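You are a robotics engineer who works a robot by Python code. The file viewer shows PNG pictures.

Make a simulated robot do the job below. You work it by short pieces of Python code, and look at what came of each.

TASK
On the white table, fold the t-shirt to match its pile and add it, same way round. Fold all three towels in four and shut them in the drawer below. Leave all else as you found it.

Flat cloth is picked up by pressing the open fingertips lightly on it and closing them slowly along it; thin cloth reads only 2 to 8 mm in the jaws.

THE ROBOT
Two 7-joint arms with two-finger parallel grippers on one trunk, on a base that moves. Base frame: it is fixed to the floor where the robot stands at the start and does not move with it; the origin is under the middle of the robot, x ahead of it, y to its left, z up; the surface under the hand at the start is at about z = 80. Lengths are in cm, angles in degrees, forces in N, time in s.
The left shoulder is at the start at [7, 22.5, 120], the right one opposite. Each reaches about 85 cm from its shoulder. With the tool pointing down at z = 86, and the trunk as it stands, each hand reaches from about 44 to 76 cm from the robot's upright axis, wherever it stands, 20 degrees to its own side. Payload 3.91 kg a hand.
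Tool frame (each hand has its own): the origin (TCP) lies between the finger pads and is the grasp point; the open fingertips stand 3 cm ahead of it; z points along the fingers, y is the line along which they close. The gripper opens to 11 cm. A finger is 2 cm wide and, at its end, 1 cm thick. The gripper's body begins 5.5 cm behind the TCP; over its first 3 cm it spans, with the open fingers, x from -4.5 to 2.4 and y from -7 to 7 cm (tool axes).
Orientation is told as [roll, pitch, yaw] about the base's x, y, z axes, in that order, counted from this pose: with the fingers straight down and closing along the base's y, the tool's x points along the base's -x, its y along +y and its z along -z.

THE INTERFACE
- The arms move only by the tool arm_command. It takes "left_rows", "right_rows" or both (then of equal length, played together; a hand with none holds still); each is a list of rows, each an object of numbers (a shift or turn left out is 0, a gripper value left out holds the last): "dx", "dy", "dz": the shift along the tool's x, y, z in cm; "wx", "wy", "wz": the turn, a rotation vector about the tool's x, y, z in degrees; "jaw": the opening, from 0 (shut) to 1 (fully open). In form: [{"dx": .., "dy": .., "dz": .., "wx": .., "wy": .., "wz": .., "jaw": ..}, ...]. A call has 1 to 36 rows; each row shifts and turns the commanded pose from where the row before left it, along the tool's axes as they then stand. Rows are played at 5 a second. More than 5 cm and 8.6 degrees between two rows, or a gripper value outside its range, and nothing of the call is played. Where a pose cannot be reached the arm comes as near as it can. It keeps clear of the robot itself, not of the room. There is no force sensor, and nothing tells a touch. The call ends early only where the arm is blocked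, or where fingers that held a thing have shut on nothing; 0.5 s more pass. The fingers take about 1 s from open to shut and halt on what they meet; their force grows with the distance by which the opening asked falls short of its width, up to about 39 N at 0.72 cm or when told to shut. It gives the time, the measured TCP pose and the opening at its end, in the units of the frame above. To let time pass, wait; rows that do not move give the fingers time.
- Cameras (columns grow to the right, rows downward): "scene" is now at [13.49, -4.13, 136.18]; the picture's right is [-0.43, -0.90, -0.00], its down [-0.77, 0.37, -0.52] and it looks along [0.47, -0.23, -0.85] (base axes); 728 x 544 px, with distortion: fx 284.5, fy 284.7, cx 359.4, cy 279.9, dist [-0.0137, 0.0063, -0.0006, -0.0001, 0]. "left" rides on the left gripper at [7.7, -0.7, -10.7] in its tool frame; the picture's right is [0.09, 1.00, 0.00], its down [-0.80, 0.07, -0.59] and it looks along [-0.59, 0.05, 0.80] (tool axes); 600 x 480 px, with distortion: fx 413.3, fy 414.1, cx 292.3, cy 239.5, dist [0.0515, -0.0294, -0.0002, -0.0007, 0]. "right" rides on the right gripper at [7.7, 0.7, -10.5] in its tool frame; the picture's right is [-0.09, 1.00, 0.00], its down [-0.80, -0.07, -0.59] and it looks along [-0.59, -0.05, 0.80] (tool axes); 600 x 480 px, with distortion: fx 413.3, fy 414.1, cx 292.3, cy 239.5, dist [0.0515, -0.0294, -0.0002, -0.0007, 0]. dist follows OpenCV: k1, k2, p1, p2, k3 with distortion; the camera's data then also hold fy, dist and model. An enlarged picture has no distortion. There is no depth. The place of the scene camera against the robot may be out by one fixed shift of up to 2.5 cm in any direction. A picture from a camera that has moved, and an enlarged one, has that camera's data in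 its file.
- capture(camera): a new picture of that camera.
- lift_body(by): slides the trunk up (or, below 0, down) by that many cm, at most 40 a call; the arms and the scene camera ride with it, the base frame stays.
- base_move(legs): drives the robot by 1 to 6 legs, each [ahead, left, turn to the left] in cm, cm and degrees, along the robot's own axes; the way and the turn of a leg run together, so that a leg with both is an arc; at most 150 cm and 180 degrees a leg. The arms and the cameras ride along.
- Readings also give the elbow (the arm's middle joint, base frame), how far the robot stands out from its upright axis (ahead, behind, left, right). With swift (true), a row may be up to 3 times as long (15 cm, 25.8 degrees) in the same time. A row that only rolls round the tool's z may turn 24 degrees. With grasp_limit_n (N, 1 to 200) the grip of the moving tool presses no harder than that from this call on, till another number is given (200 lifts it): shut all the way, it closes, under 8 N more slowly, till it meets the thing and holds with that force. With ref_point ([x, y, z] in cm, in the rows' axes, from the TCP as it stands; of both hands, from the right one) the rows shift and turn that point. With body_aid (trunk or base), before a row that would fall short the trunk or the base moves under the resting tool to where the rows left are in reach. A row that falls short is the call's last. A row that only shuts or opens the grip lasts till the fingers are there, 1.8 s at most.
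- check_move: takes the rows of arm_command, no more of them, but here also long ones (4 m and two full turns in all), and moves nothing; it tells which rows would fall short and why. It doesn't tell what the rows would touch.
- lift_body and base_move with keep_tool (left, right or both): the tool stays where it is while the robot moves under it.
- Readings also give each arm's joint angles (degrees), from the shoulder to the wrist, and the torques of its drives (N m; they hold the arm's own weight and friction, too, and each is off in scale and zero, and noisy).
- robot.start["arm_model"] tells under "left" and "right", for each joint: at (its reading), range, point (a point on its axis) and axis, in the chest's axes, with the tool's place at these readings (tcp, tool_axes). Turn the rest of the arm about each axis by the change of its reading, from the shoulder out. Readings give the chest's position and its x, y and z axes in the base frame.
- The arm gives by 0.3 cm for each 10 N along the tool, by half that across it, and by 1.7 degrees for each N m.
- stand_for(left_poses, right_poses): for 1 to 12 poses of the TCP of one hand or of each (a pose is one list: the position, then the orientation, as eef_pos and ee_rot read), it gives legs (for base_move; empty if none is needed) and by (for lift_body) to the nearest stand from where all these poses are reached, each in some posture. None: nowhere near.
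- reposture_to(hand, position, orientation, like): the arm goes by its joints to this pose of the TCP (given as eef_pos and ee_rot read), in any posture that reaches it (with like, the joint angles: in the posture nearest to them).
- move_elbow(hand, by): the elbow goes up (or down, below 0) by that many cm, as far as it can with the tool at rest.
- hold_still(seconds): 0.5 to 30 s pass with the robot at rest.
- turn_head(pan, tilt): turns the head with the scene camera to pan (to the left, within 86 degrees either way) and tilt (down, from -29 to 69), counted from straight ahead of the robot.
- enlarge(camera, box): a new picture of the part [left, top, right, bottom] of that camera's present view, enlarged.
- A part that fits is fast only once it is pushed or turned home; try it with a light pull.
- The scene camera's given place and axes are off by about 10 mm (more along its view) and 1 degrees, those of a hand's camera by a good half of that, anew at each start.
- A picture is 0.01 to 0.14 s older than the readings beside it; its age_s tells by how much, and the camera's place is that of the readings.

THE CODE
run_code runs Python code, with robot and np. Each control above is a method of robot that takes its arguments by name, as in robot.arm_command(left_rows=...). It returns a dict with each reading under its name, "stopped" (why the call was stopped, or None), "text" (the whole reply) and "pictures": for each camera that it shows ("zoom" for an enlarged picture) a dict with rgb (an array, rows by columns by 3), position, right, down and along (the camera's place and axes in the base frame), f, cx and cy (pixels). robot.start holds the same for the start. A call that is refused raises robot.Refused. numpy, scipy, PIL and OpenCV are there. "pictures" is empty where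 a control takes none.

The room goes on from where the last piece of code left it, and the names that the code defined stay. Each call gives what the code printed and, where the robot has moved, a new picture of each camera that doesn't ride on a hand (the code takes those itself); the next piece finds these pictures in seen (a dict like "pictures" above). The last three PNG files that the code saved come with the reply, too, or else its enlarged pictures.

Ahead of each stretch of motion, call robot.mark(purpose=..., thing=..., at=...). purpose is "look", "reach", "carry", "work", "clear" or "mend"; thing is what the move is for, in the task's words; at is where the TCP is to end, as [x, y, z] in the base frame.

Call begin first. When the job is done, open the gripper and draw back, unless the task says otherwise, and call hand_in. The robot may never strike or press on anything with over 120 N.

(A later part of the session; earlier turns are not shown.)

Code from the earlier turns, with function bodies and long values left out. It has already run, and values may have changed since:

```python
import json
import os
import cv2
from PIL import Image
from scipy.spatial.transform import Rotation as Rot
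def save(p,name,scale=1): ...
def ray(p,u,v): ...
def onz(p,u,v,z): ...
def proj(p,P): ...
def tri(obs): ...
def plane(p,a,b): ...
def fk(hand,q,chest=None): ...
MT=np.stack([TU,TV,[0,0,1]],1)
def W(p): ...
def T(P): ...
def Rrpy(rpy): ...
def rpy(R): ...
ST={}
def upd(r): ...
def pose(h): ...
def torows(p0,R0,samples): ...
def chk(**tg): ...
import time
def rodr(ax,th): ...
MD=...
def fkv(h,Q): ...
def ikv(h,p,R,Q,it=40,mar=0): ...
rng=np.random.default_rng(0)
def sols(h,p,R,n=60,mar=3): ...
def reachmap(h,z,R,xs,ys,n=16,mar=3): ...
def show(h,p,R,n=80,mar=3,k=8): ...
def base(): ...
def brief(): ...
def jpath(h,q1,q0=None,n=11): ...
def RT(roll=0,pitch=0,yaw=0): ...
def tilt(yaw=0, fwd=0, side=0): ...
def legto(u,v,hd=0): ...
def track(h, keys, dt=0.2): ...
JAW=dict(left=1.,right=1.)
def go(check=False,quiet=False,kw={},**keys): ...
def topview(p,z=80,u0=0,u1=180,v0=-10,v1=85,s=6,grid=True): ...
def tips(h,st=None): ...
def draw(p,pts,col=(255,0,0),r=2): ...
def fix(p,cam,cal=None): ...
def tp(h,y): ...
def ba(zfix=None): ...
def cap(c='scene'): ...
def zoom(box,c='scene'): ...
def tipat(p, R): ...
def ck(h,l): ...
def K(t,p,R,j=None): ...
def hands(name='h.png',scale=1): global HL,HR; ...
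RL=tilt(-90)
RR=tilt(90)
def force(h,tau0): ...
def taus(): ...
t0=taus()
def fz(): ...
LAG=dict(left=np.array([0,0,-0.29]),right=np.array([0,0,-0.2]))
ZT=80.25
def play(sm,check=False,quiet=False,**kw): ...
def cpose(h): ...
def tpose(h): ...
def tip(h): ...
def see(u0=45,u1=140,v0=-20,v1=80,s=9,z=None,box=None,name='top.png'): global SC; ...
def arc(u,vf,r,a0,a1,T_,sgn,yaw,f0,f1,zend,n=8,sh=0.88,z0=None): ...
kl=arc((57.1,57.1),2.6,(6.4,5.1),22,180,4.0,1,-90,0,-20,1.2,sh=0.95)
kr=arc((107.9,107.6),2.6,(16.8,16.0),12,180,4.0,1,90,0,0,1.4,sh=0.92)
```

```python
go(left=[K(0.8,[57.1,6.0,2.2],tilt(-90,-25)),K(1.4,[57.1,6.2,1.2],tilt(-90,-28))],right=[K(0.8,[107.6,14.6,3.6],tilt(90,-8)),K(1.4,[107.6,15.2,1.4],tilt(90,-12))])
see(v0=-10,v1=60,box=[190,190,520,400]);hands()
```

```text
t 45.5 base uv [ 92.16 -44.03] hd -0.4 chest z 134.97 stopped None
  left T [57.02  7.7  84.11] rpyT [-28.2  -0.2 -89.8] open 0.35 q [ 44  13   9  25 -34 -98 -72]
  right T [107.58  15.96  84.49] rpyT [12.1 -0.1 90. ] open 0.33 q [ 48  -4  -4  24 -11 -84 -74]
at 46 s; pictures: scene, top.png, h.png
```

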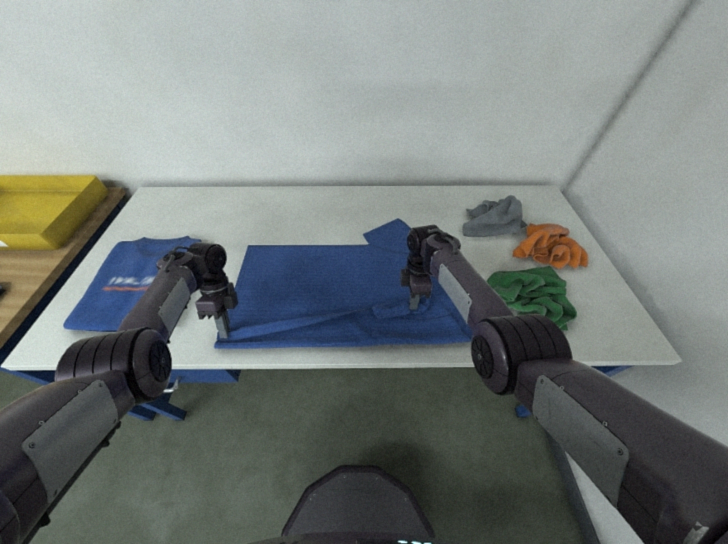

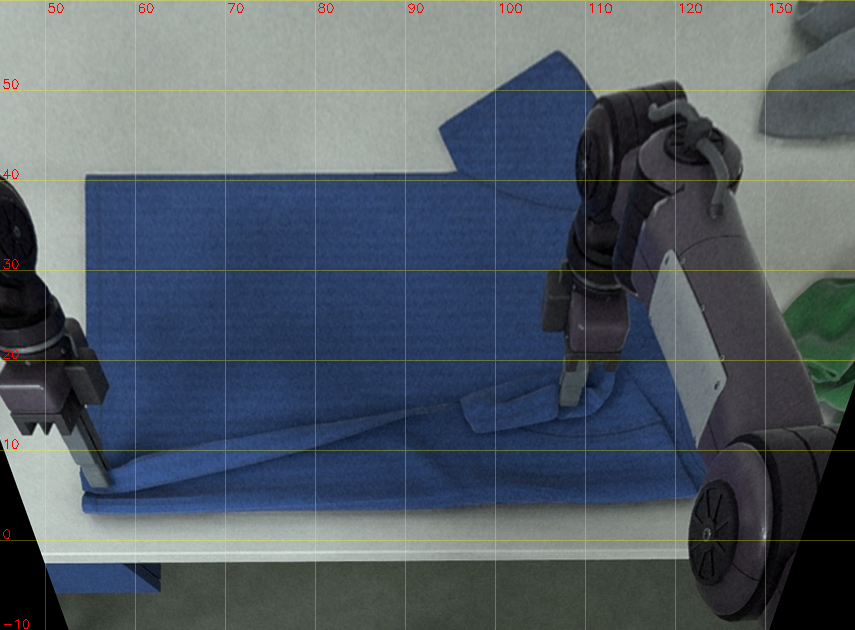

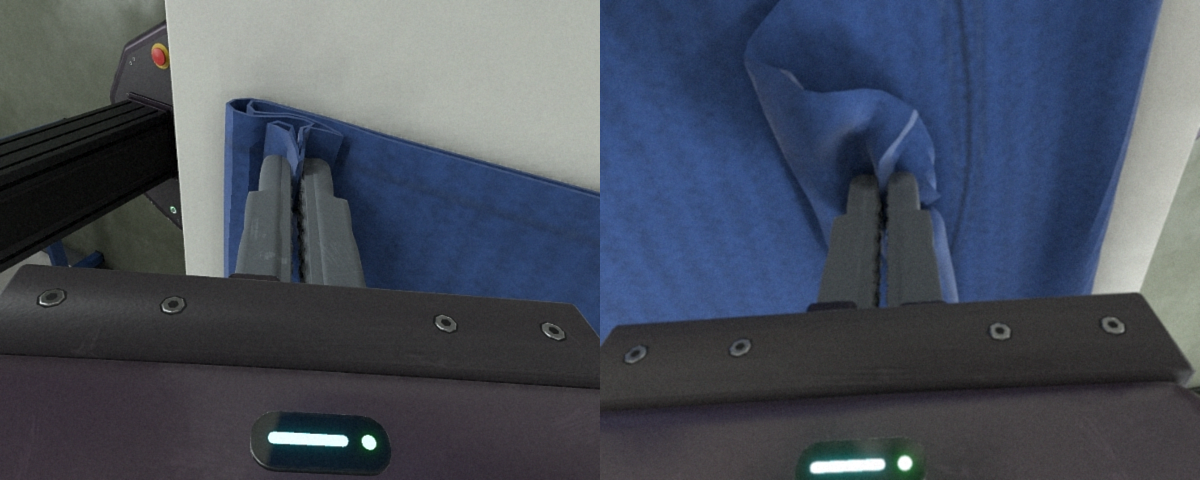

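```python
robot.mark(purpose='clear',thing='t-shirt near side',at=list(W([57,16,91])))
kl=[K(0.8,[57.1,7.9,1.3],tilt(-90,-22),0),K(1.4,[57.1,8.0,1.3],tilt(-90,-22),2.2),K(1.6,[57.1,8.1,1.3],tilt(-90,-22),2.2),K(2.4,[57.1,12.5,1.8],tilt(-90,-5),2.2),K(3.2,[56.5,16,8],tilt(-90,15),4.5)]
kr=[K(0.8,[107.6,18.3,1.5],tilt(90,-3),0),K(1.4,[107.6,18.4,1.5],tilt(90,-3),2.2),K(1.6,[107.6,18.5,1.5],tilt(90,-3),2.2),K(2.4,[107.6,22.8,2.0],tilt(90,12),2.2),K(3.2,[112,25,9],tilt(90,20),4.5)]
print(go(check=True,left=kl,right=kr))
go(left=kl,right=kr)
see(v0=-10,v1=60,box=[190,190,520,400]);hands();save(SC,'a.png',1.4)
```

```text
n 16 step 2.9 turn 6.6: every row is in reach
t 50.7 base uv [ 92.16 -44.03] hd -0.4 chest z 134.97 stopped None
  left T [56.58 15.07 91.15] rpyT [ 14.6   0.1 -90.2] open 4.5 q [ 23  12  16  70 -47 -78 -62]
  right T [112.05  23.81  92.15] rpyT [-19.9  -0.   90. ] open 4.47 q [ 34   2  -6  58 -12 -72 -74]
at 51 s; pictures: scene, top.png, h.png, a.png
```

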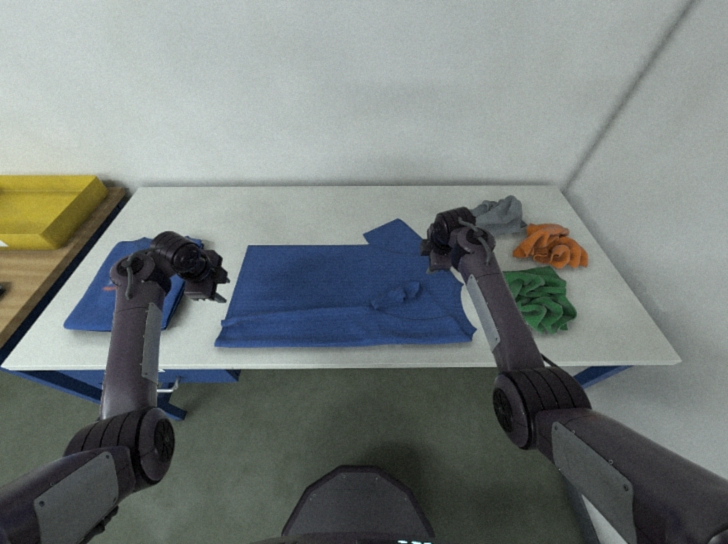

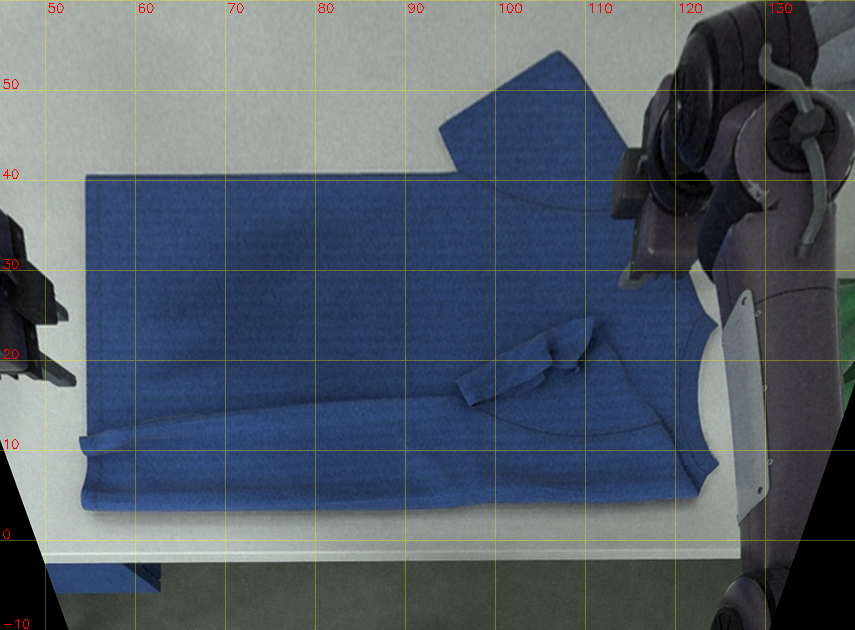

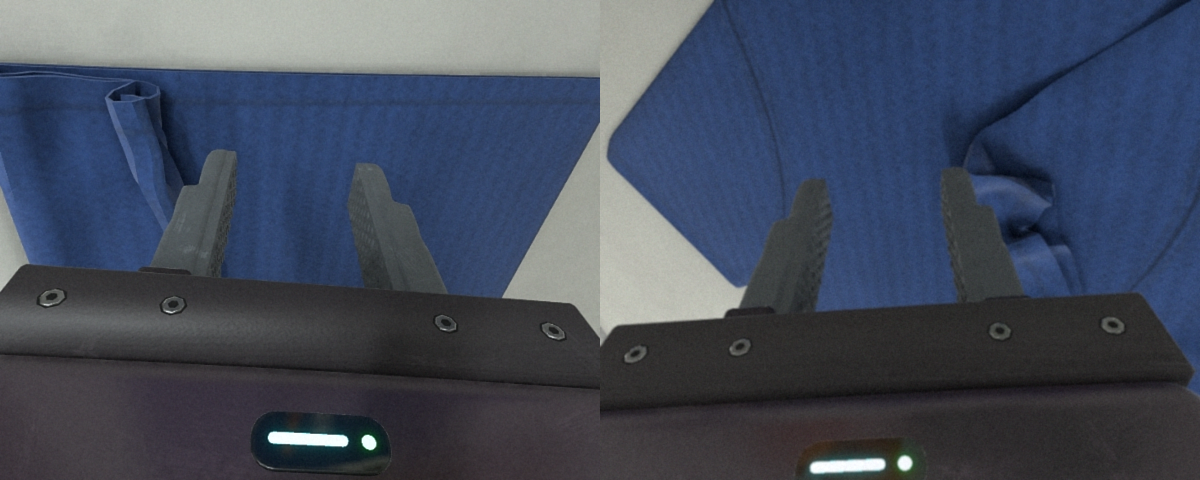

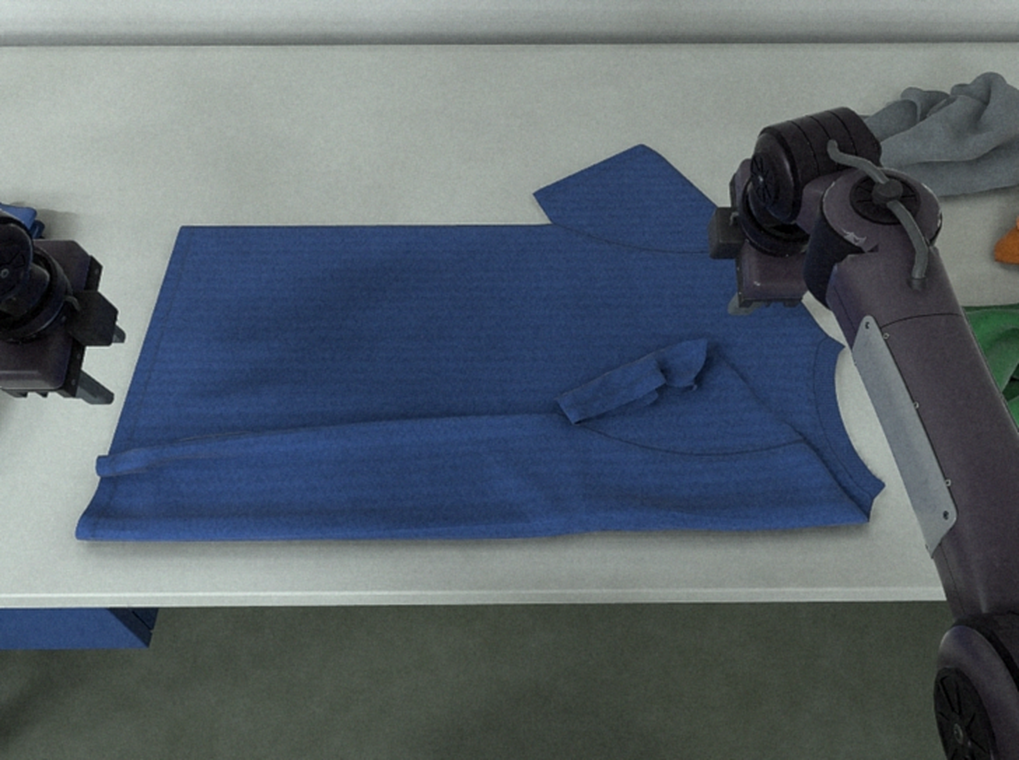

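```python
print(sorted(os.listdir('pics')))
fs=[f for f in sorted(os.listdir('pics')) if 'left' in f or 'right' in f]
im=Image.open('pics/'+fs[-1]); print(im.info)
```

```text
['000_left.json', '000_left.png', '000_right.json', '000_right.png', '000_scene.json', '000_scene.png', '001_scene.json', '001_scene.png', '002_zoom.json', '002_zoom.png', '004_scene.json', '004_scene.png', '005_zoom.json', '005_zoom.png', '006_zoom.json', '006_zoom.png', '007_zoom.json', '007_zoom.png', '008_scene.json', '008_scene.png', '010_scene.json', '010_scene.png', '013_scene.json', '013_scene.png', '015_scene.json', '015_scene.png', '020_scene.json', '020_scene.png', '023_scene.json', '023_scene.png', '024_zoom.json', '024_zoom.png', '027_scene.json', '027_scene.png', '030_scene.json', '030_scene.png', '031_left.json', '031_left.png', '032_right.json', '032_right.png', '033_scene.json', '033_scene.png', '034_zoom.json', '034_zoom.png', '035_zoom.json', '035_zoom.png', '036_zoom.json', '036_zoom.png', '041_scene.json', '041_scene.png', '043_left.json', '043_left.png', '044_right.json', '044_right.png', '045_scene.json', '045_scene.png', '048_left.json', '048_left.png', '049_right.json', '049_right.png', '050_scene.json', '050_scene.png', '053_left.json', '053_left.png', '054_right.json', '054_right.png', '055_scene.json', '055_scene.png', '058_scene.json', '058_scene.png', '059_left.json', '059_left.png', '060_right.json', '060_right.png', '061_scene.json', '061_scene.png', '064_zoom.json', '064_zoom.png', '065_left.json', '065_left.png', '066_right.json', '066_right.png', '067_scene.json', '067_scene.png', '069_zoom.json', '069_zoom.png', '070_left.json', '070_left.png', '071_right.json', '071_right.png', '072_scene.json', '072_scene.png', '075_zoom.json', '075_zoom.png', '076_left.json',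 '076_left.png', '077_right.json', '077_right.png', '078_scene.json', '078_scene.png']
{}
at 51 s; pictures: none, as the robot has not moved
```

```python
def load(n):
    d=json.load(open('pics/%s.json'%n)); d['rgb']=np.array(Image.open('pics/%s.png'%n).convert('RGB')); return d
a=load('059_left');print({k:v for k,v in a.items() if k!='rgb'})
a=fix(a,'left');b=fix(load('060_right'),'right');c=fix(load('065_left'),'left')
for z in(20,25,30,35):
    print(z,'R',[T(onz(b,*q,z))[:2]-[92.16,-44.03] for q in((498,135),(520,30),(332,100))],'L',[T(onz(a,*q,z))[:2]-[92.16,-44.03] for q in((44,212),(21,131),(200,160))])
```

```text
{'position': [38.77, -30.36, 96.47], 'right': [0.8783, -0.4781, -0.0081], 'down': [-0.3798, -0.7077, 0.5957], 'along': [-0.2906, -0.5201, -0.8031], 'f': 413.3, 'cx': 292.3, 'cy': 239.5, 'fy': 414.1, 'dist': [0.0515, -0.0294, -0.0002, -0.0007, 0], 'model': 'radial', 'age_s': 0.036}
20 R [array([-11.37,  -7.91]), array([ 7.19, -7.52]), array([-1.73, 24.3 ])] L [array([ 11.64, -10.21]), array([-6.94, -9.6 ]), array([-4.19, 24.26])]
25 R [array([-9.08, -5.53]), array([ 8.29, -5.17]), array([-0.07, 24.62])] L [array([ 8.11, -6.95]), array([-9.27, -6.37]), array([-6.69, 25.29])]
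30 R [array([-6.8 , -3.15]), array([ 9.38, -2.81]), array([ 1.6 , 24.94])] L [array([ 4.58, -3.68]), array([-11.59,  -3.15]), array([-9.2 , 26.32])]
35 R [array([-4.52, -0.78]), array([10.48, -0.46]), array([ 3.26, 25.26])] L [array([ 1.05, -0.42]), array([-13.92,   0.08]), array([-11.7 ,  27.36])]
at 51 s; pictures: none, as the robot has not moved
```

```python
def drive(u,v,hd=0,**kw):
    r=upd(robot.base_move(legs=[legto(u,v,hd)],**kw)); 
    for h in LAG: LAG[h]=np.zeros(3)
    brief(); return r
def trunk(H,**kw):
    r=upd(robot.lift_body(by=float(H-ST['chest position'][2]),**kw))
    for h in LAG: LAG[h]=np.zeros(3)
    brief(); return r
robot.mark(purpose='reach',thing='t-shirt far edge',at=list(W([106,50,83.3])))
drive(87,-11.5)
kl=[K(1.6,[56.8,38.0,1.5],RL,3.5)];kr=[K(1.6,[106,50,1.5],RR,3.5)]
print(go(check=True,left=kl+[K(2.2,[56.8,38,-0.3],RL)],right=kr+[K(2.2,[106,50,-0.3],RR)]))
```

```text
t 53.6 base uv [ 86.93 -12.03] hd 0.2 chest z 134.97 stopped None
  left T [50.88 46.95 91.24] rpyT [ 14.7   0.1 -89.7] open 4.5 q [ 23  12  17  70 -47 -78 -62]
  right T [106.32  56.11  92.25] rpyT [-20.    0.   90.4] open 4.47 q [ 34   2  -6  59 -12 -72 -74]
n 11 step 2.2 turn 3.9: every row is in reach
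at 54 s; pictures: scene
```

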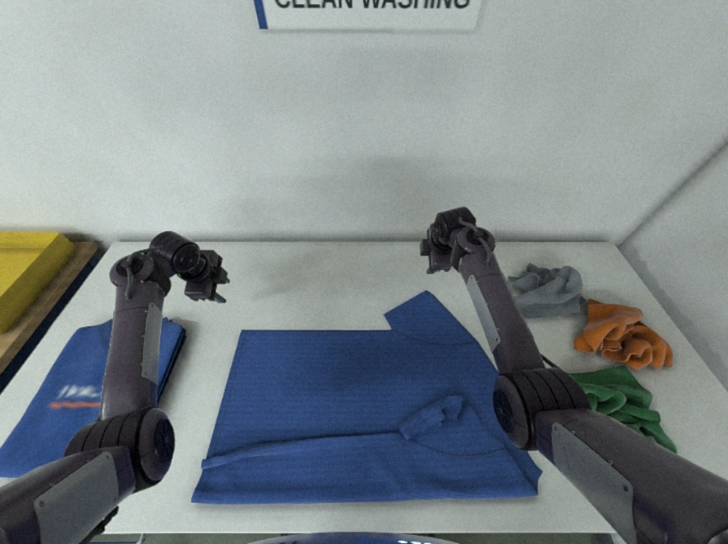

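```python
S5=see(v0=-10,v1=65,name='a.png')
go(left=kl,right=kr)
def marktips(im,h,u0,v1,s):
    p,R=pose(h);o=ST[h+'_opening']/2
    for sg in(-1,1):
        q=[T(p+R@np.array([x,sg*y,3])) for x,y in((-1,o),(1,o),(1,o+.8),(-1,o+.8))]
        cv2.polylines(im,[np.array([[(a[0]-u0)*s,(v1-a[1])*s] for a in q]).round().astype(np.int32)],True,(255,60,60),1)
    return im
def htop(hs=('left','right'),z=0.3,w=10,s=25,name='h.png'):
    global HL,HR
    ims=[]
    for h in hs:
        p=cap(h);c=tip(h)
        if h=='left':HL=p
        else:HR=p
        zz=z[h] if isinstance(z,dict) else z
        u0=round(c[0])-w;v1=round(c[1])+w
        ims.append(marktips(topview(p,ZT+zz,u0,u0+2*w,v1-2*w,v1,s),h,u0,v1,s))
    save(np.hstack(ims),name)
htop()
```

```text
t 55.8 base uv [ 86.92 -12.02] hd 0.2 chest z 134.97 stopped None
  left T [56.75 38.06 84.68] rpyT [  0.1   0.1 -90. ] open 3.6 q [ 14   5  16  75 -49 -88 -57]
  right T [105.97  50.14  84.62] rpyT [-0.   0.2 89.9] open 3.48 q [ 37   0  -4  43 -14 -79 -74]
at 56 s; pictures: scene, a.png, h.png
```

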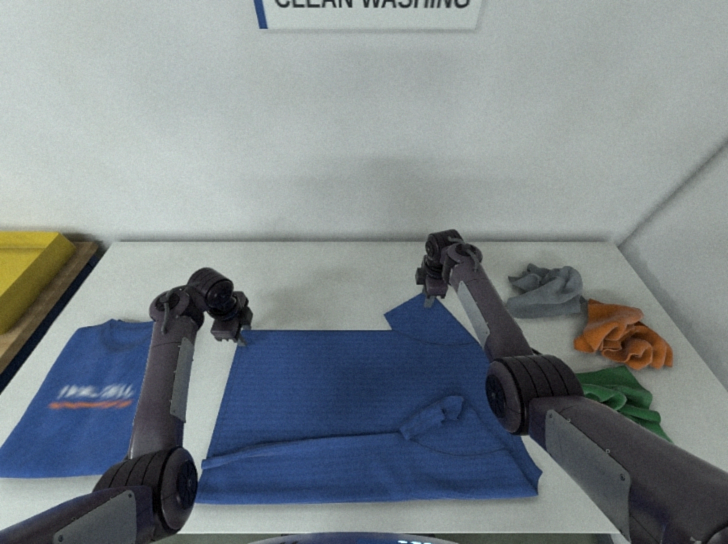

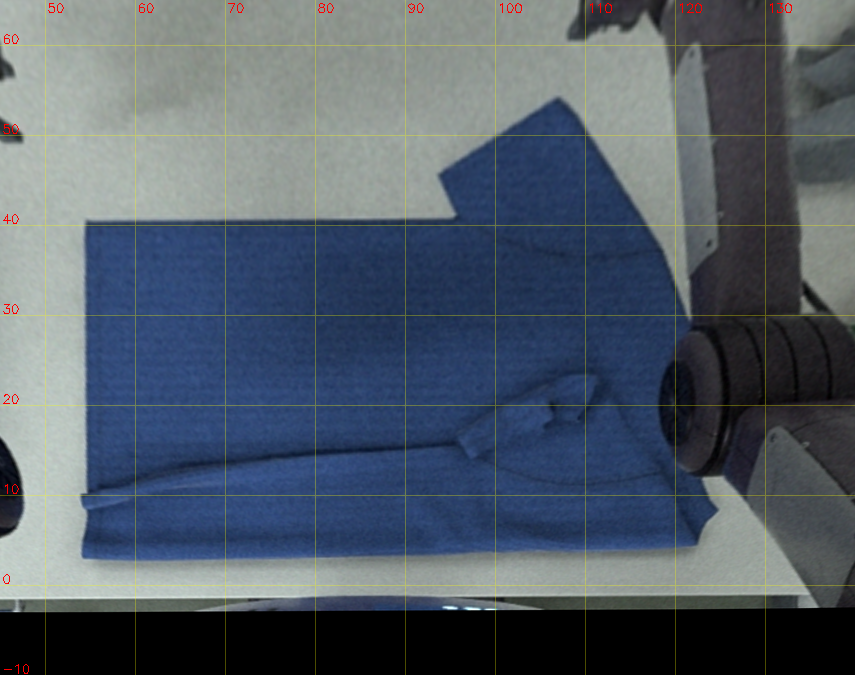

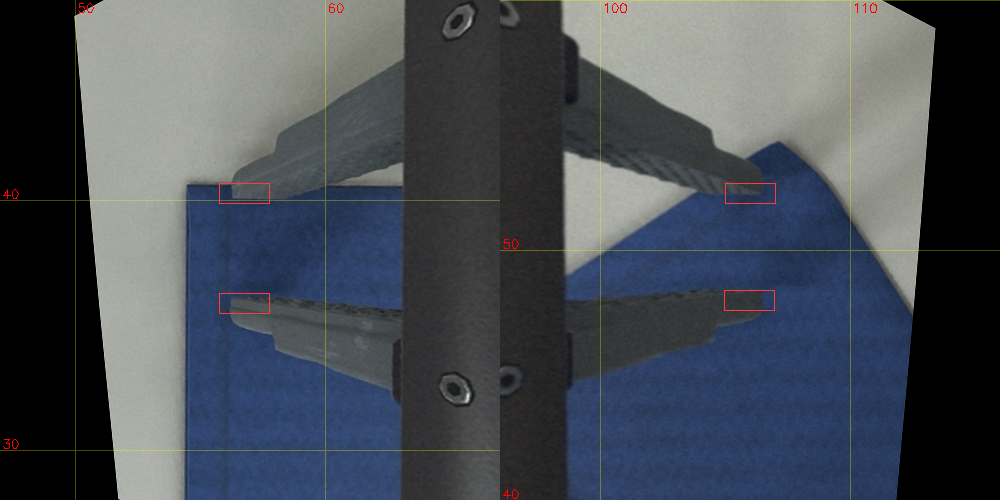

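```python
t0=taus()
PR=-0.25
go(left=[K(0.8,[56.6,37.9,PR],RL),K(1.0,[56.6,37.9,PR],RL,3.5),K(2.4,[56.6,36.35,PR],RL,0),K(2.8,[56.6,36.35,PR],RL,0)],
   right=[K(0.8,[106.3,50.3,PR],RR),K(1.0,[106.3,50.3,PR],RR,3.5),K(2.4,[106.3,48.75,PR],RR,0),K(2.8,[106.3,48.75,PR],RR,0)])
fz();hands()
```

```text
t 59.9 base uv [ 86.92 -12.02] hd 0.2 chest z 134.97 stopped None
  left T [56.63 36.48 83.25] rpyT [ -0.1   0.  -89.9] open 0.4 q [ 11   6  15  76 -49 -86 -56]
  right T [106.31  48.79  83.28] rpyT [-0.1 -0.4 90.2] open 0.28 q [ 34   1  -3  45 -15 -78 -73]
[(0.0, array([-0.6,  3.3,  2.4]), 0.4), (0.03, array([-0.3,  1.1,  3.8]), 0.28)]
at 60 s; pictures: scene, h.png
```

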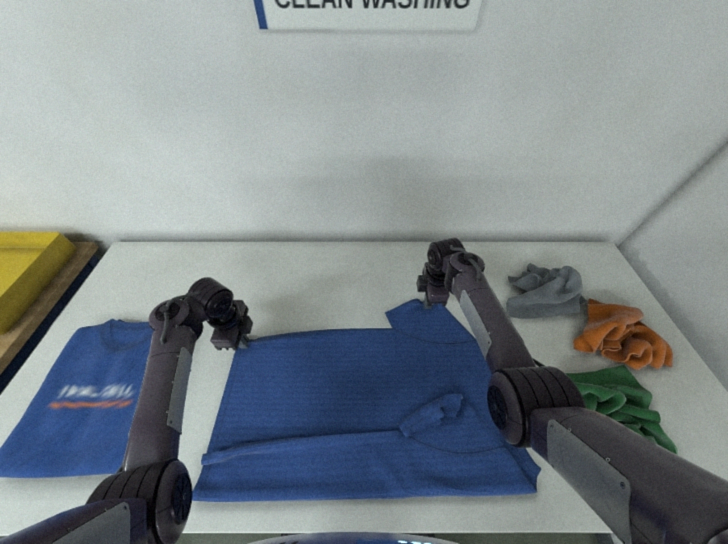

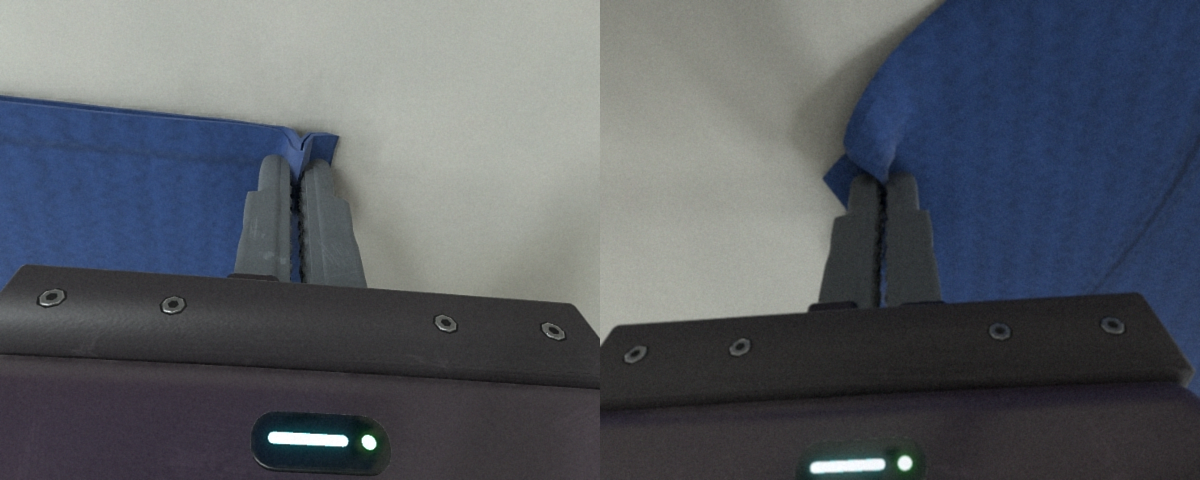

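```python
def arc(u,vf,r,a0,a1,T_,sgn,yaw,f0,f1,z0,z1,n=6,sh=0.92):
    ks=[]
    for i in range(1,n+1):
        s=i/n; a=np.radians(a0+(a1-a0)*s)
        rr=(r[0]+(r[1]-r[0])*s)*(1-(1-sh)*np.sin(a)**2)
        ks.append(K(round(T_*s,2),[u[0]+(u[1]-u[0])*s,vf-sgn*rr*np.cos(a),rr*np.sin(a)+z0+(z1-z0)*s],tilt(yaw,f0+(f1-f0)*s)))
    return ks
robot.mark(purpose='work',thing='t-shirt: fold far side',at=list(W([106.3,16,85])))
kl=arc((56.6,56.5),30.4,(6.0,5.8),0,90,2.4,-1,-90,0,20,0.2,0.3,sh=0.97)
kr=arc((106.3,106.4),31.1,(17.6,17.0),0,90,2.4,-1,90,0,25,0.2,0.3,sh=0.94)
print(go(check=True,left=kl,right=kr))
go(left=kl,right=kr)
drive(86,-31,keep_tool='both')
see(v0=-10,v1=60,box=[190,220,540,460]);hands()
```

```text
n 12 step 3.1 turn 2.6: every row is in reach
t 63.6 base uv [ 86.92 -12.02] hd 0.2 chest z 135.0 stopped None
  left T [56.37 29.28 88.96] rpyT [ 19.8   0.  -90.2] open 0.4 q [-15   5  20 110 -52 -71 -54]
  right T [106.38  29.78  99.41] rpyT [-24.6   0.3  89.8] open 0.28 q [-18   3  -1 129 -21 -86 -66]
t 68.2 base uv [ 86.   -30.41] hd 0.0 chest z 135.0 stopped None
  left T [56.31 29.18 88.97] rpyT [ 19.8   0.  -90.3] open 0.4 q [ 19  13   4  73 -38 -69 -58]
  right T [106.32  29.72  99.34] rpyT [-24.9   0.3  90.2] open 0.28 q [ 18   2  -1  92 -20 -84 -69]
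at 69 s; pictures: scene, top.png, h.png
```

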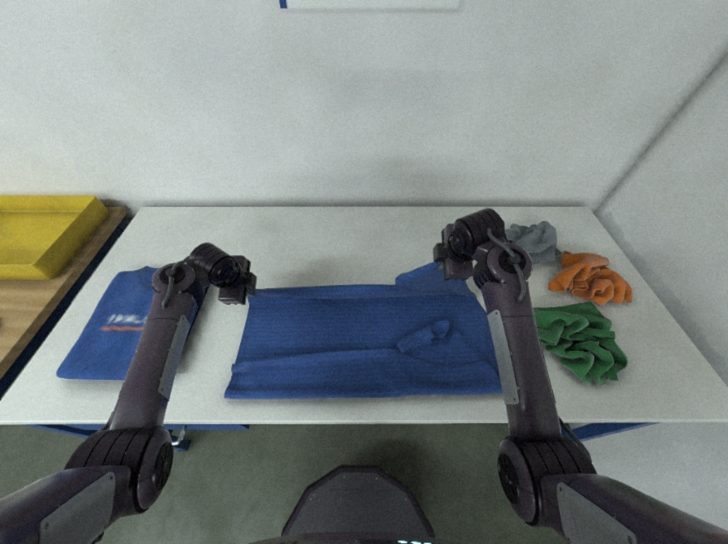

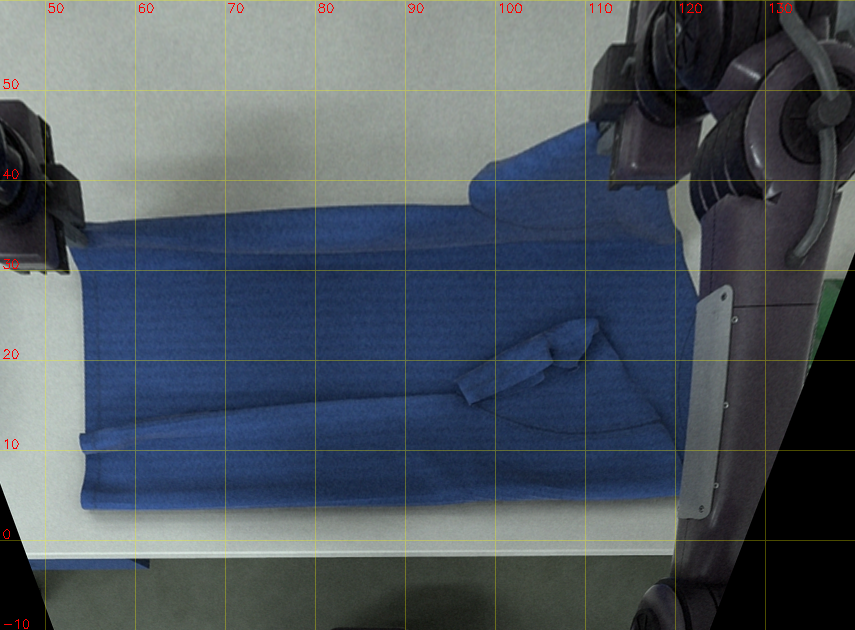

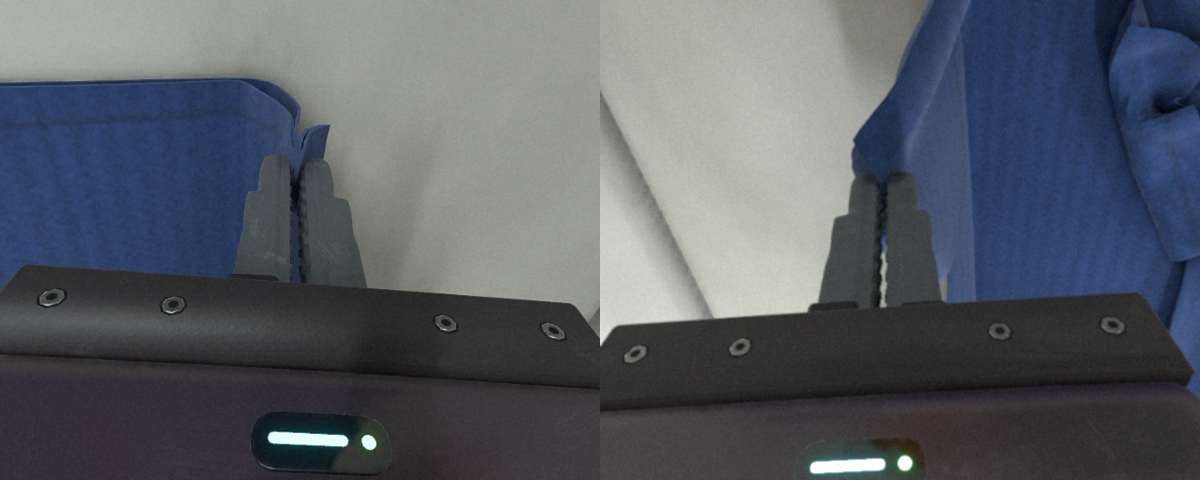

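```python
kl=arc((56.4,56.5),30.4,(5.8,5.0),90,180,2.4,-1,-90,20,42,0.3,1.3,sh=0.97)
kr=arc((106.3,106.4),31.1,(17.0,15.4),90,180,2.4,-1,90,25,42,0.3,2.8,sh=0.94)
print(go(check=True,left=kl,right=kr))
go(left=kl,right=kr)
see(v0=-10,v1=45,z=ZT+1,box=[190,220,540,460]);hands()
```

```text
n 12 step 2.6 turn 2.4: every row is in reach
t 71.6 base uv [ 86.  -30.4] hd 0.0 chest z 134.99 stopped None
  left T [56.45 23.37 83.82] rpyT [ 41.9   0.1 -90.1] open 0.38 q [ -4  22  -7  86 -11 -36 -63]
  right T [106.38  13.66  85.26] rpyT [-41.9   0.1  90. ] open 0.28 q [-19  26 -22 106  11 -41 -64]
at 72 s; pictures: scene, top.png, h.png
```

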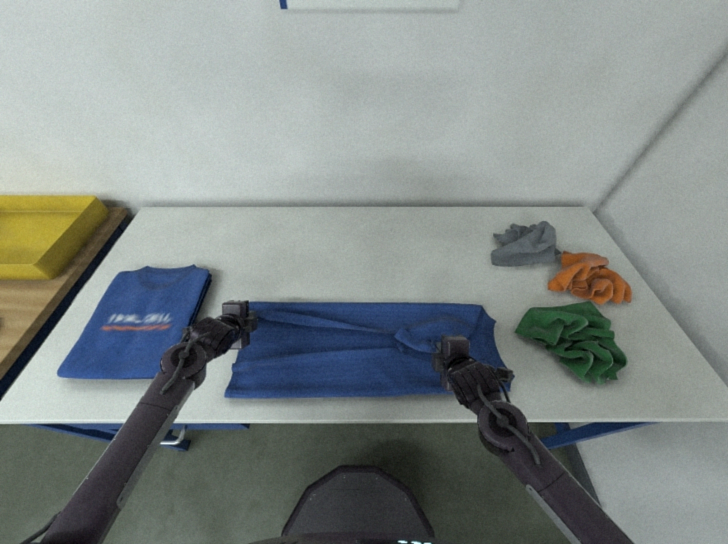

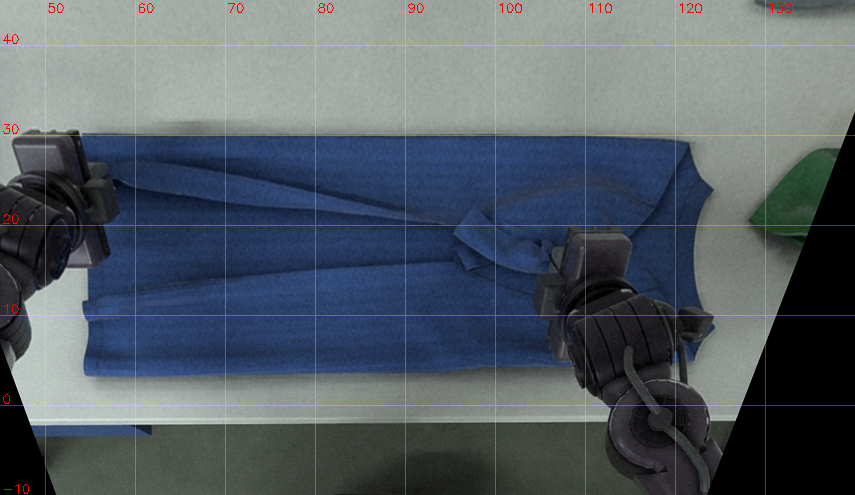

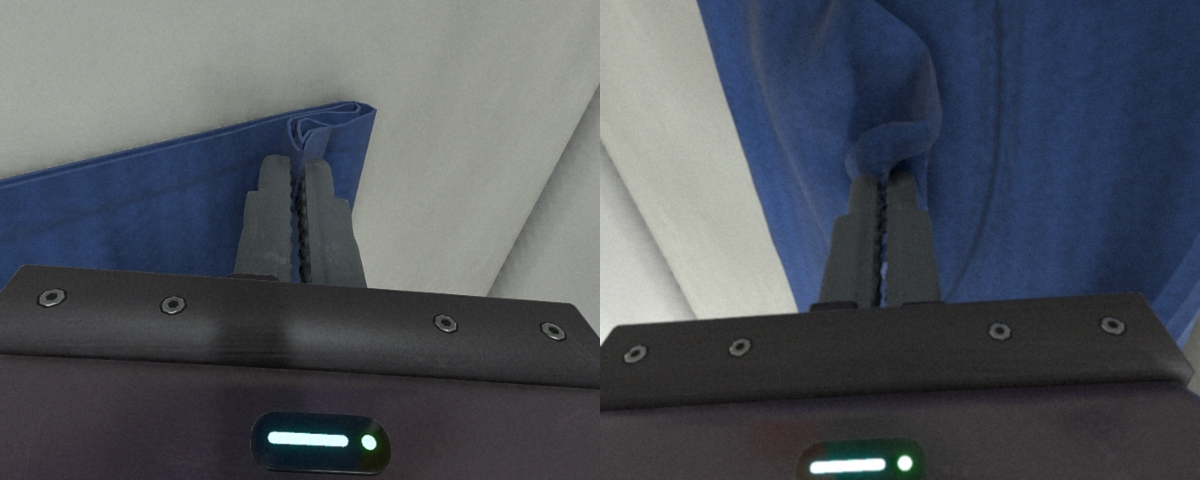

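```python
robot.mark(purpose='clear',thing='t-shirt far side',at=list(W([55,17,93])))
kl=[K(0.6,[56.5,25.3,1.4],tilt(-90,36),2.0),K(0.8,[56.5,25.2,1.4],tilt(-90,33),2.0),K(1.8,[56.5,20,1.3],tilt(-90,15),2.0),K(2.6,[56,17,10],tilt(-90,10),4)]
kr=[K(0.6,[106.4,15.6,2.4],tilt(90,36),2.0),K(0.8,[106.4,15.5,2.3],tilt(90,33),2.0),K(1.8,[106.4,10.0,1.9],tilt(90,15),2.0),K(2.6,[113,8,10],tilt(90,10),4)]
print(go(check=True,left=kl,right=kr))
go(left=kl,right=kr)
see(v0=-10,v1=45,z=ZT+1,box=[190,220,540,460],s=12);hands();save(SC,'a.png',1.5)
```

```text
n 13 step 3.7 turn 5.7: every row is in reach
t 75.5 base uv [ 86.  -30.4] hd 0.0 chest z 134.99 stopped None
  left T [56.07 16.43 93.17] rpyT [ 10.2  -0.2 -89.9] open 4.0 q [  9  -9  30  99 -63 -97 -58]
  right T [113.02   7.5   93.22] rpyT [-10.   -0.   90.1] open 4.03 q [-17  -7  13 121  -9 -93 -96]
at 76 s; pictures: scene, top.png, h.png, a.png
```

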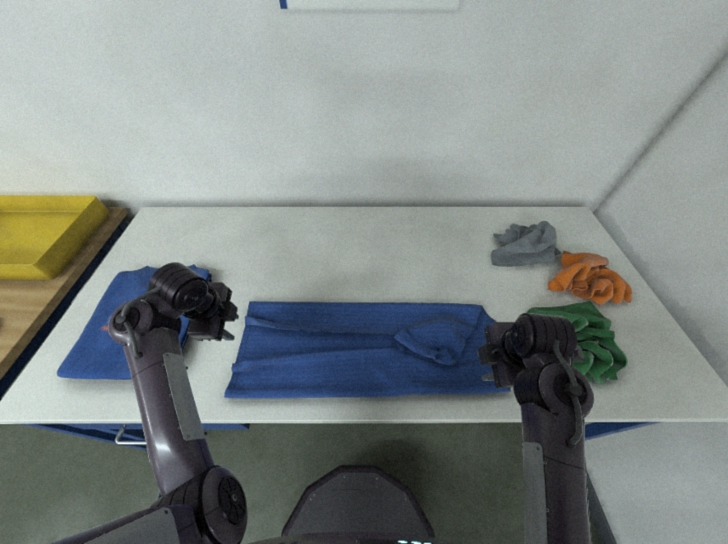

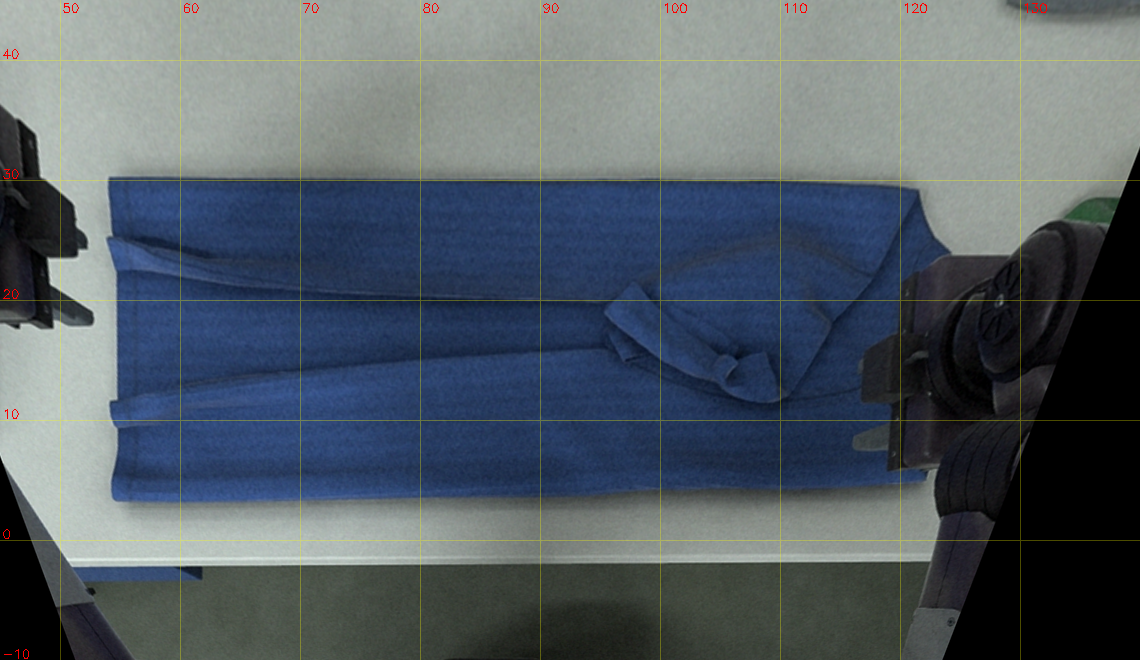

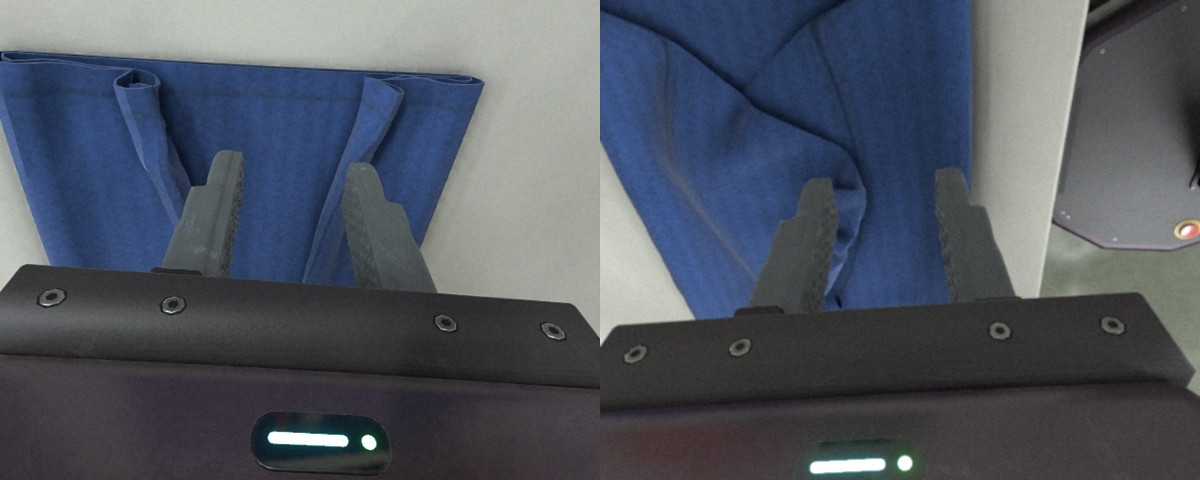

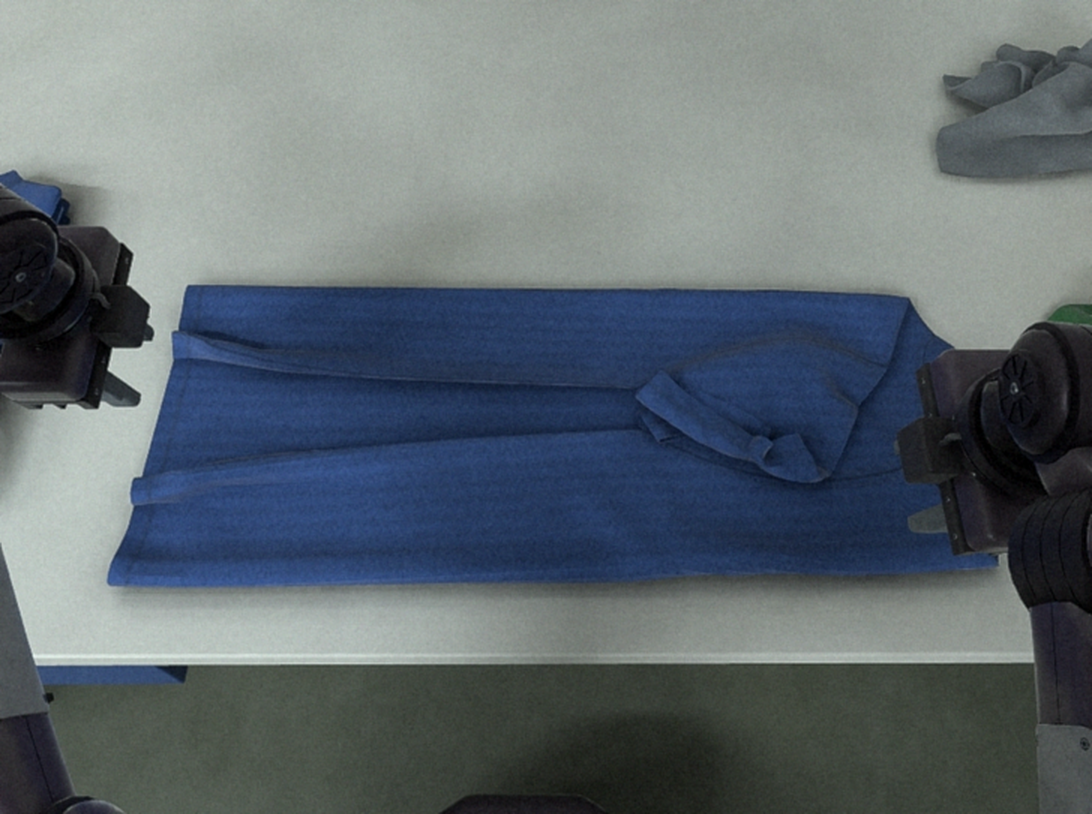

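```python
def rel(pT,R,b,H):
    a=np.radians(b[2]-33.4);Rb=Rot.from_euler('z',a).as_matrix();o=W([b[0],b[1],0])
    return Rb.T@(W(pT)-o)-[0.2,0.3,H],Rb.T@R
def seeds(h,N):
    Q=np.tile([15,3,0,80,0,-85,0.],(N,1))+rng.normal(0,1,(N,7))*[10,5,20,15,40,10,60]
    return np.clip(Q,MD[h]['lo']+5,MD[h]['hi']-5)
def feas(h,poses,bs,H,n=6,mar=6):
    # for every stand: are all poses reached elbow-down, elbow clear of the trunk
    PP=[];RR_=[]
    for b in bs:
        for p,R in poses:
            x,y=rel(p,R,b,H);PP+=[x]*n;RR_+=[y]*n
    PP=np.array(PP);RR_=np.array(RR_)
    Q,err,P=ikv(h,PP,RR_,seeds(h,len(PP)),it=25,mar=mar)
    sg=1 if h=='left' else -1
    ok=(err<0.2)&(Q[:,5]<-10)&((sg*P[:,3,1]>18)|(P[:,3,0]>18))&(np.abs(Q[:,2])<80)
    return ok.reshape(len(bs),len(poses),n).any(2)
def strip_pose(s,c1):
    c=np.array([89.5,16.6])*(1-s)+np.array(c1)*s; a=np.radians(-90*s)
    return c,np.array([np.cos(a),np.sin(a)]),-90*s
t=time.time()
for sl,sr in((-12,22),(-16,22)):
  for uc in(80,88):
    PL=[];PRr=[]
    for s in(0,.33,.66,1):
        c,d,a=strip_pose(s,[uc,25.2])
        PL.append((np.r_[c+sl*d,83.5],tilt(a)));PRr.append((np.r_[c+sr*d,83.5],tilt(a+90)))
    bs=[(u,v,hd) for u in range(55,90,5) for v in(-30,-26,-22,-18) for hd in(-10,-20,-30,-40)]
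    ok=feas('left',PL,bs,135).all(1)&feas('right',PRr,bs,135).all(1)
    print(sl,sr,uc,[b for b,o in zip(bs,ok) if o])
print(time.time()-t)
```

```text
-12 22 80 [(55, -18, -30), (55, -18, -40), (60, -22, -30), (60, -22, -40), (60, -18, -20), (60, -18, -30), (60, -18, -40), (65, -26, -30), (65, -26, -40), (65, -22, -20), (65, -22, -30), (65, -22, -40), (65, -18, -20), (65, -18, -30), (65, -18, -40), (70, -30, -30), (70, -26, -20), (70, -26, -30), (70, -26, -40), (70, -22, -20), (70, -22, -30), (70, -22, -40), (70, -18, -10), (70, -18, -20), (70, -18, -30), (70, -18, -40), (75, -26, -20), (75, -26, -30), (75, -22, -10), (75, -22, -20), (75, -22, -30), (75, -22, -40), (75, -18, -10), (75, -18, -20), (75, -18, -30), (75, -18, -40), (80, -26, -10), (80, -26, -20), (80, -22, -10), (80, -22, -20), (80, -22, -30), (80, -22, -40), (80, -18, -10), (80, -18, -20), (80, -18, -30), (80, -18, -40), (85, -26, -10), (85, -22, -10), (85, -22, -20), (85, -18, -10), (85, -18, -20), (85, -18, -30)]
-12 22 88 [(60, -22, -40), (60, -18, -40), (65, -26, -40), (65, -22, -30), (65, -22, -40), (65, -18, -30), (65, -18, -40), (70, -26, -30), (70, -26, -40), (70, -22, -30), (70, -22, -40), (70, -18, -20), (70, -18, -30), (70, -18, -40), (75, -26, -30), (75, -26, -40), (75, -22, -20), (75, -22, -30), (75, -22, -40), (75, -18, -10), (75, -18, -20), (75, -18, -30), (75, -18, -40), (80, -30, -30), (80, -26, -20), (80, -26, -30), (80, -26, -40), (80, -22, -10), (80, -22, -20), (80, -22, -30), (80, -22, -40), (80, -18, -10), (80, -18, -20), (80, -18, -30), (80, -18, -40), (85, -30, -20), (85, -26, -20), (85, -26, -30), (85, -22, -10), (85, -22, -20), (85, -22, -30), (85, -18, -10), (85, -18, -20), (85, -18, -30), (85, -18, -40)]
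-16 22 80 [(55, -18, -40), (60, -22, -40), (60, -18, -30), (60, -18, -40), (65, -26, -40), (65, -22, -30), (65, -22, -40), (65, -18, -20), (65, -18, -30), (65, -18, -40), (70, -26, -30), (70, -26, -40), (70, -22, -20), (70, -22, -30), (70, -22, -40), (70, -18, -20), (70, -18, -30), (70, -18, -40), (75, -26, -30), (75, -22, -20), (75, -22, -30), (75, -22, -40), (75, -18, -10), (75, -18, -20), (75, -18, -30), (75, -18, -40), (80, -26, -20), (80, -22, -10), (80, -22, -20), (80, -22, -30), (80, -22, -40), (80, -18, -10), (80, -18, -20), (80, -18, -30), (80, -18, -40), (85, -22, -10), (85, -22, -20), (85, -18, -10), (85, -18, -20), (85, -18, -30)]
-16 22 88 [(60, -18, -40), (65, -22, -40), (65, -18, -30), (65, -18, -40), (70, -26, -40), (70, -22, -30), (70, -22, -40), (70, -18, -30), (70, -18, -40), (75, -26, -40), (75, -22, -30), (75, -22, -40), (75, -18, -20), (75, -18, -30), (75, -18, -40), (80, -26, -30), (80, -26, -40), (80, -22, -20), (80, -22, -30), (80, -22, -40), (80, -18, -10), (80, -18, -20), (80, -18, -30), (85, -26, -20), (85, -26, -30), (85, -22, -20), (85, -22, -30), (85, -18, -10), (85, -18, -20), (85, -18, -30)]
1.768127679824829
at 76 s; pictures: none, as the robot has not moved
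```

```python
robot.mark(purpose='reach',thing='t-shirt strip',at=list(W([75.5,17.3,83.1])))
drive(80,-21,-20)
C0=np.array([89.5,16.6]);C1=np.array([84,25.4])
pl=np.array([75.5,17.3])-C0;pr=np.array([113,26])-C0
def rot2(a): a=np.radians(a);return np.array([[np.cos(a),-np.sin(a)],[np.sin(a),np.cos(a)]])
def turnkeys(p,z,y0,s0,s1,T_,n=8):
    ks=[]
    for i in range(1,n+1):
        s=s0+(s1-s0)*i/n; c=C0+(C1-C0)*np.array([s*s,1-(1-s)**2]); a=-90*s
        ks.append(K(round(T_*i/n,2),np.r_[c+rot2(a)@p,z],tilt(y0+a)))
    return ks
kl=[K(2.6,np.r_[C0+pl,3],tilt(0),9),K(3.4,np.r_[C0+pl,-0.25],tilt(0),9)]
kr=[K(2.6,np.r_[C0+pr,3],tilt(90),1.5),K(3.4,np.r_[C0+pr,-0.05],tilt(90),1.5)]
sh=lambda ks,d:[(k[0]+d,)+k[1:] for k in ks]
print(go(check=True,left=kl+sh(turnkeys(pl,-0.25,0,0,1,4),3.4),right=kr+sh(turnkeys(pr,-0.05,90,0,1,4),3.4)))
```

```text
t 77.1 base uv [ 79.86 -21.34] hd -19.9 chest z 134.99 stopped None
  left T [68.22 32.95 93.29] rpyT [  10.3   -0.2 -110. ] open 4.0 q [  9  -9  31  99 -63 -98 -58]
  right T [118.61   4.92  93.27] rpyT [-10.1  -0.1  69.9] open 4.03 q [-17  -8  13 121  -9 -93 -96]
n 37 step 3.1 turn 14.1: every row is in reach
at 77 s; pictures: scene
```

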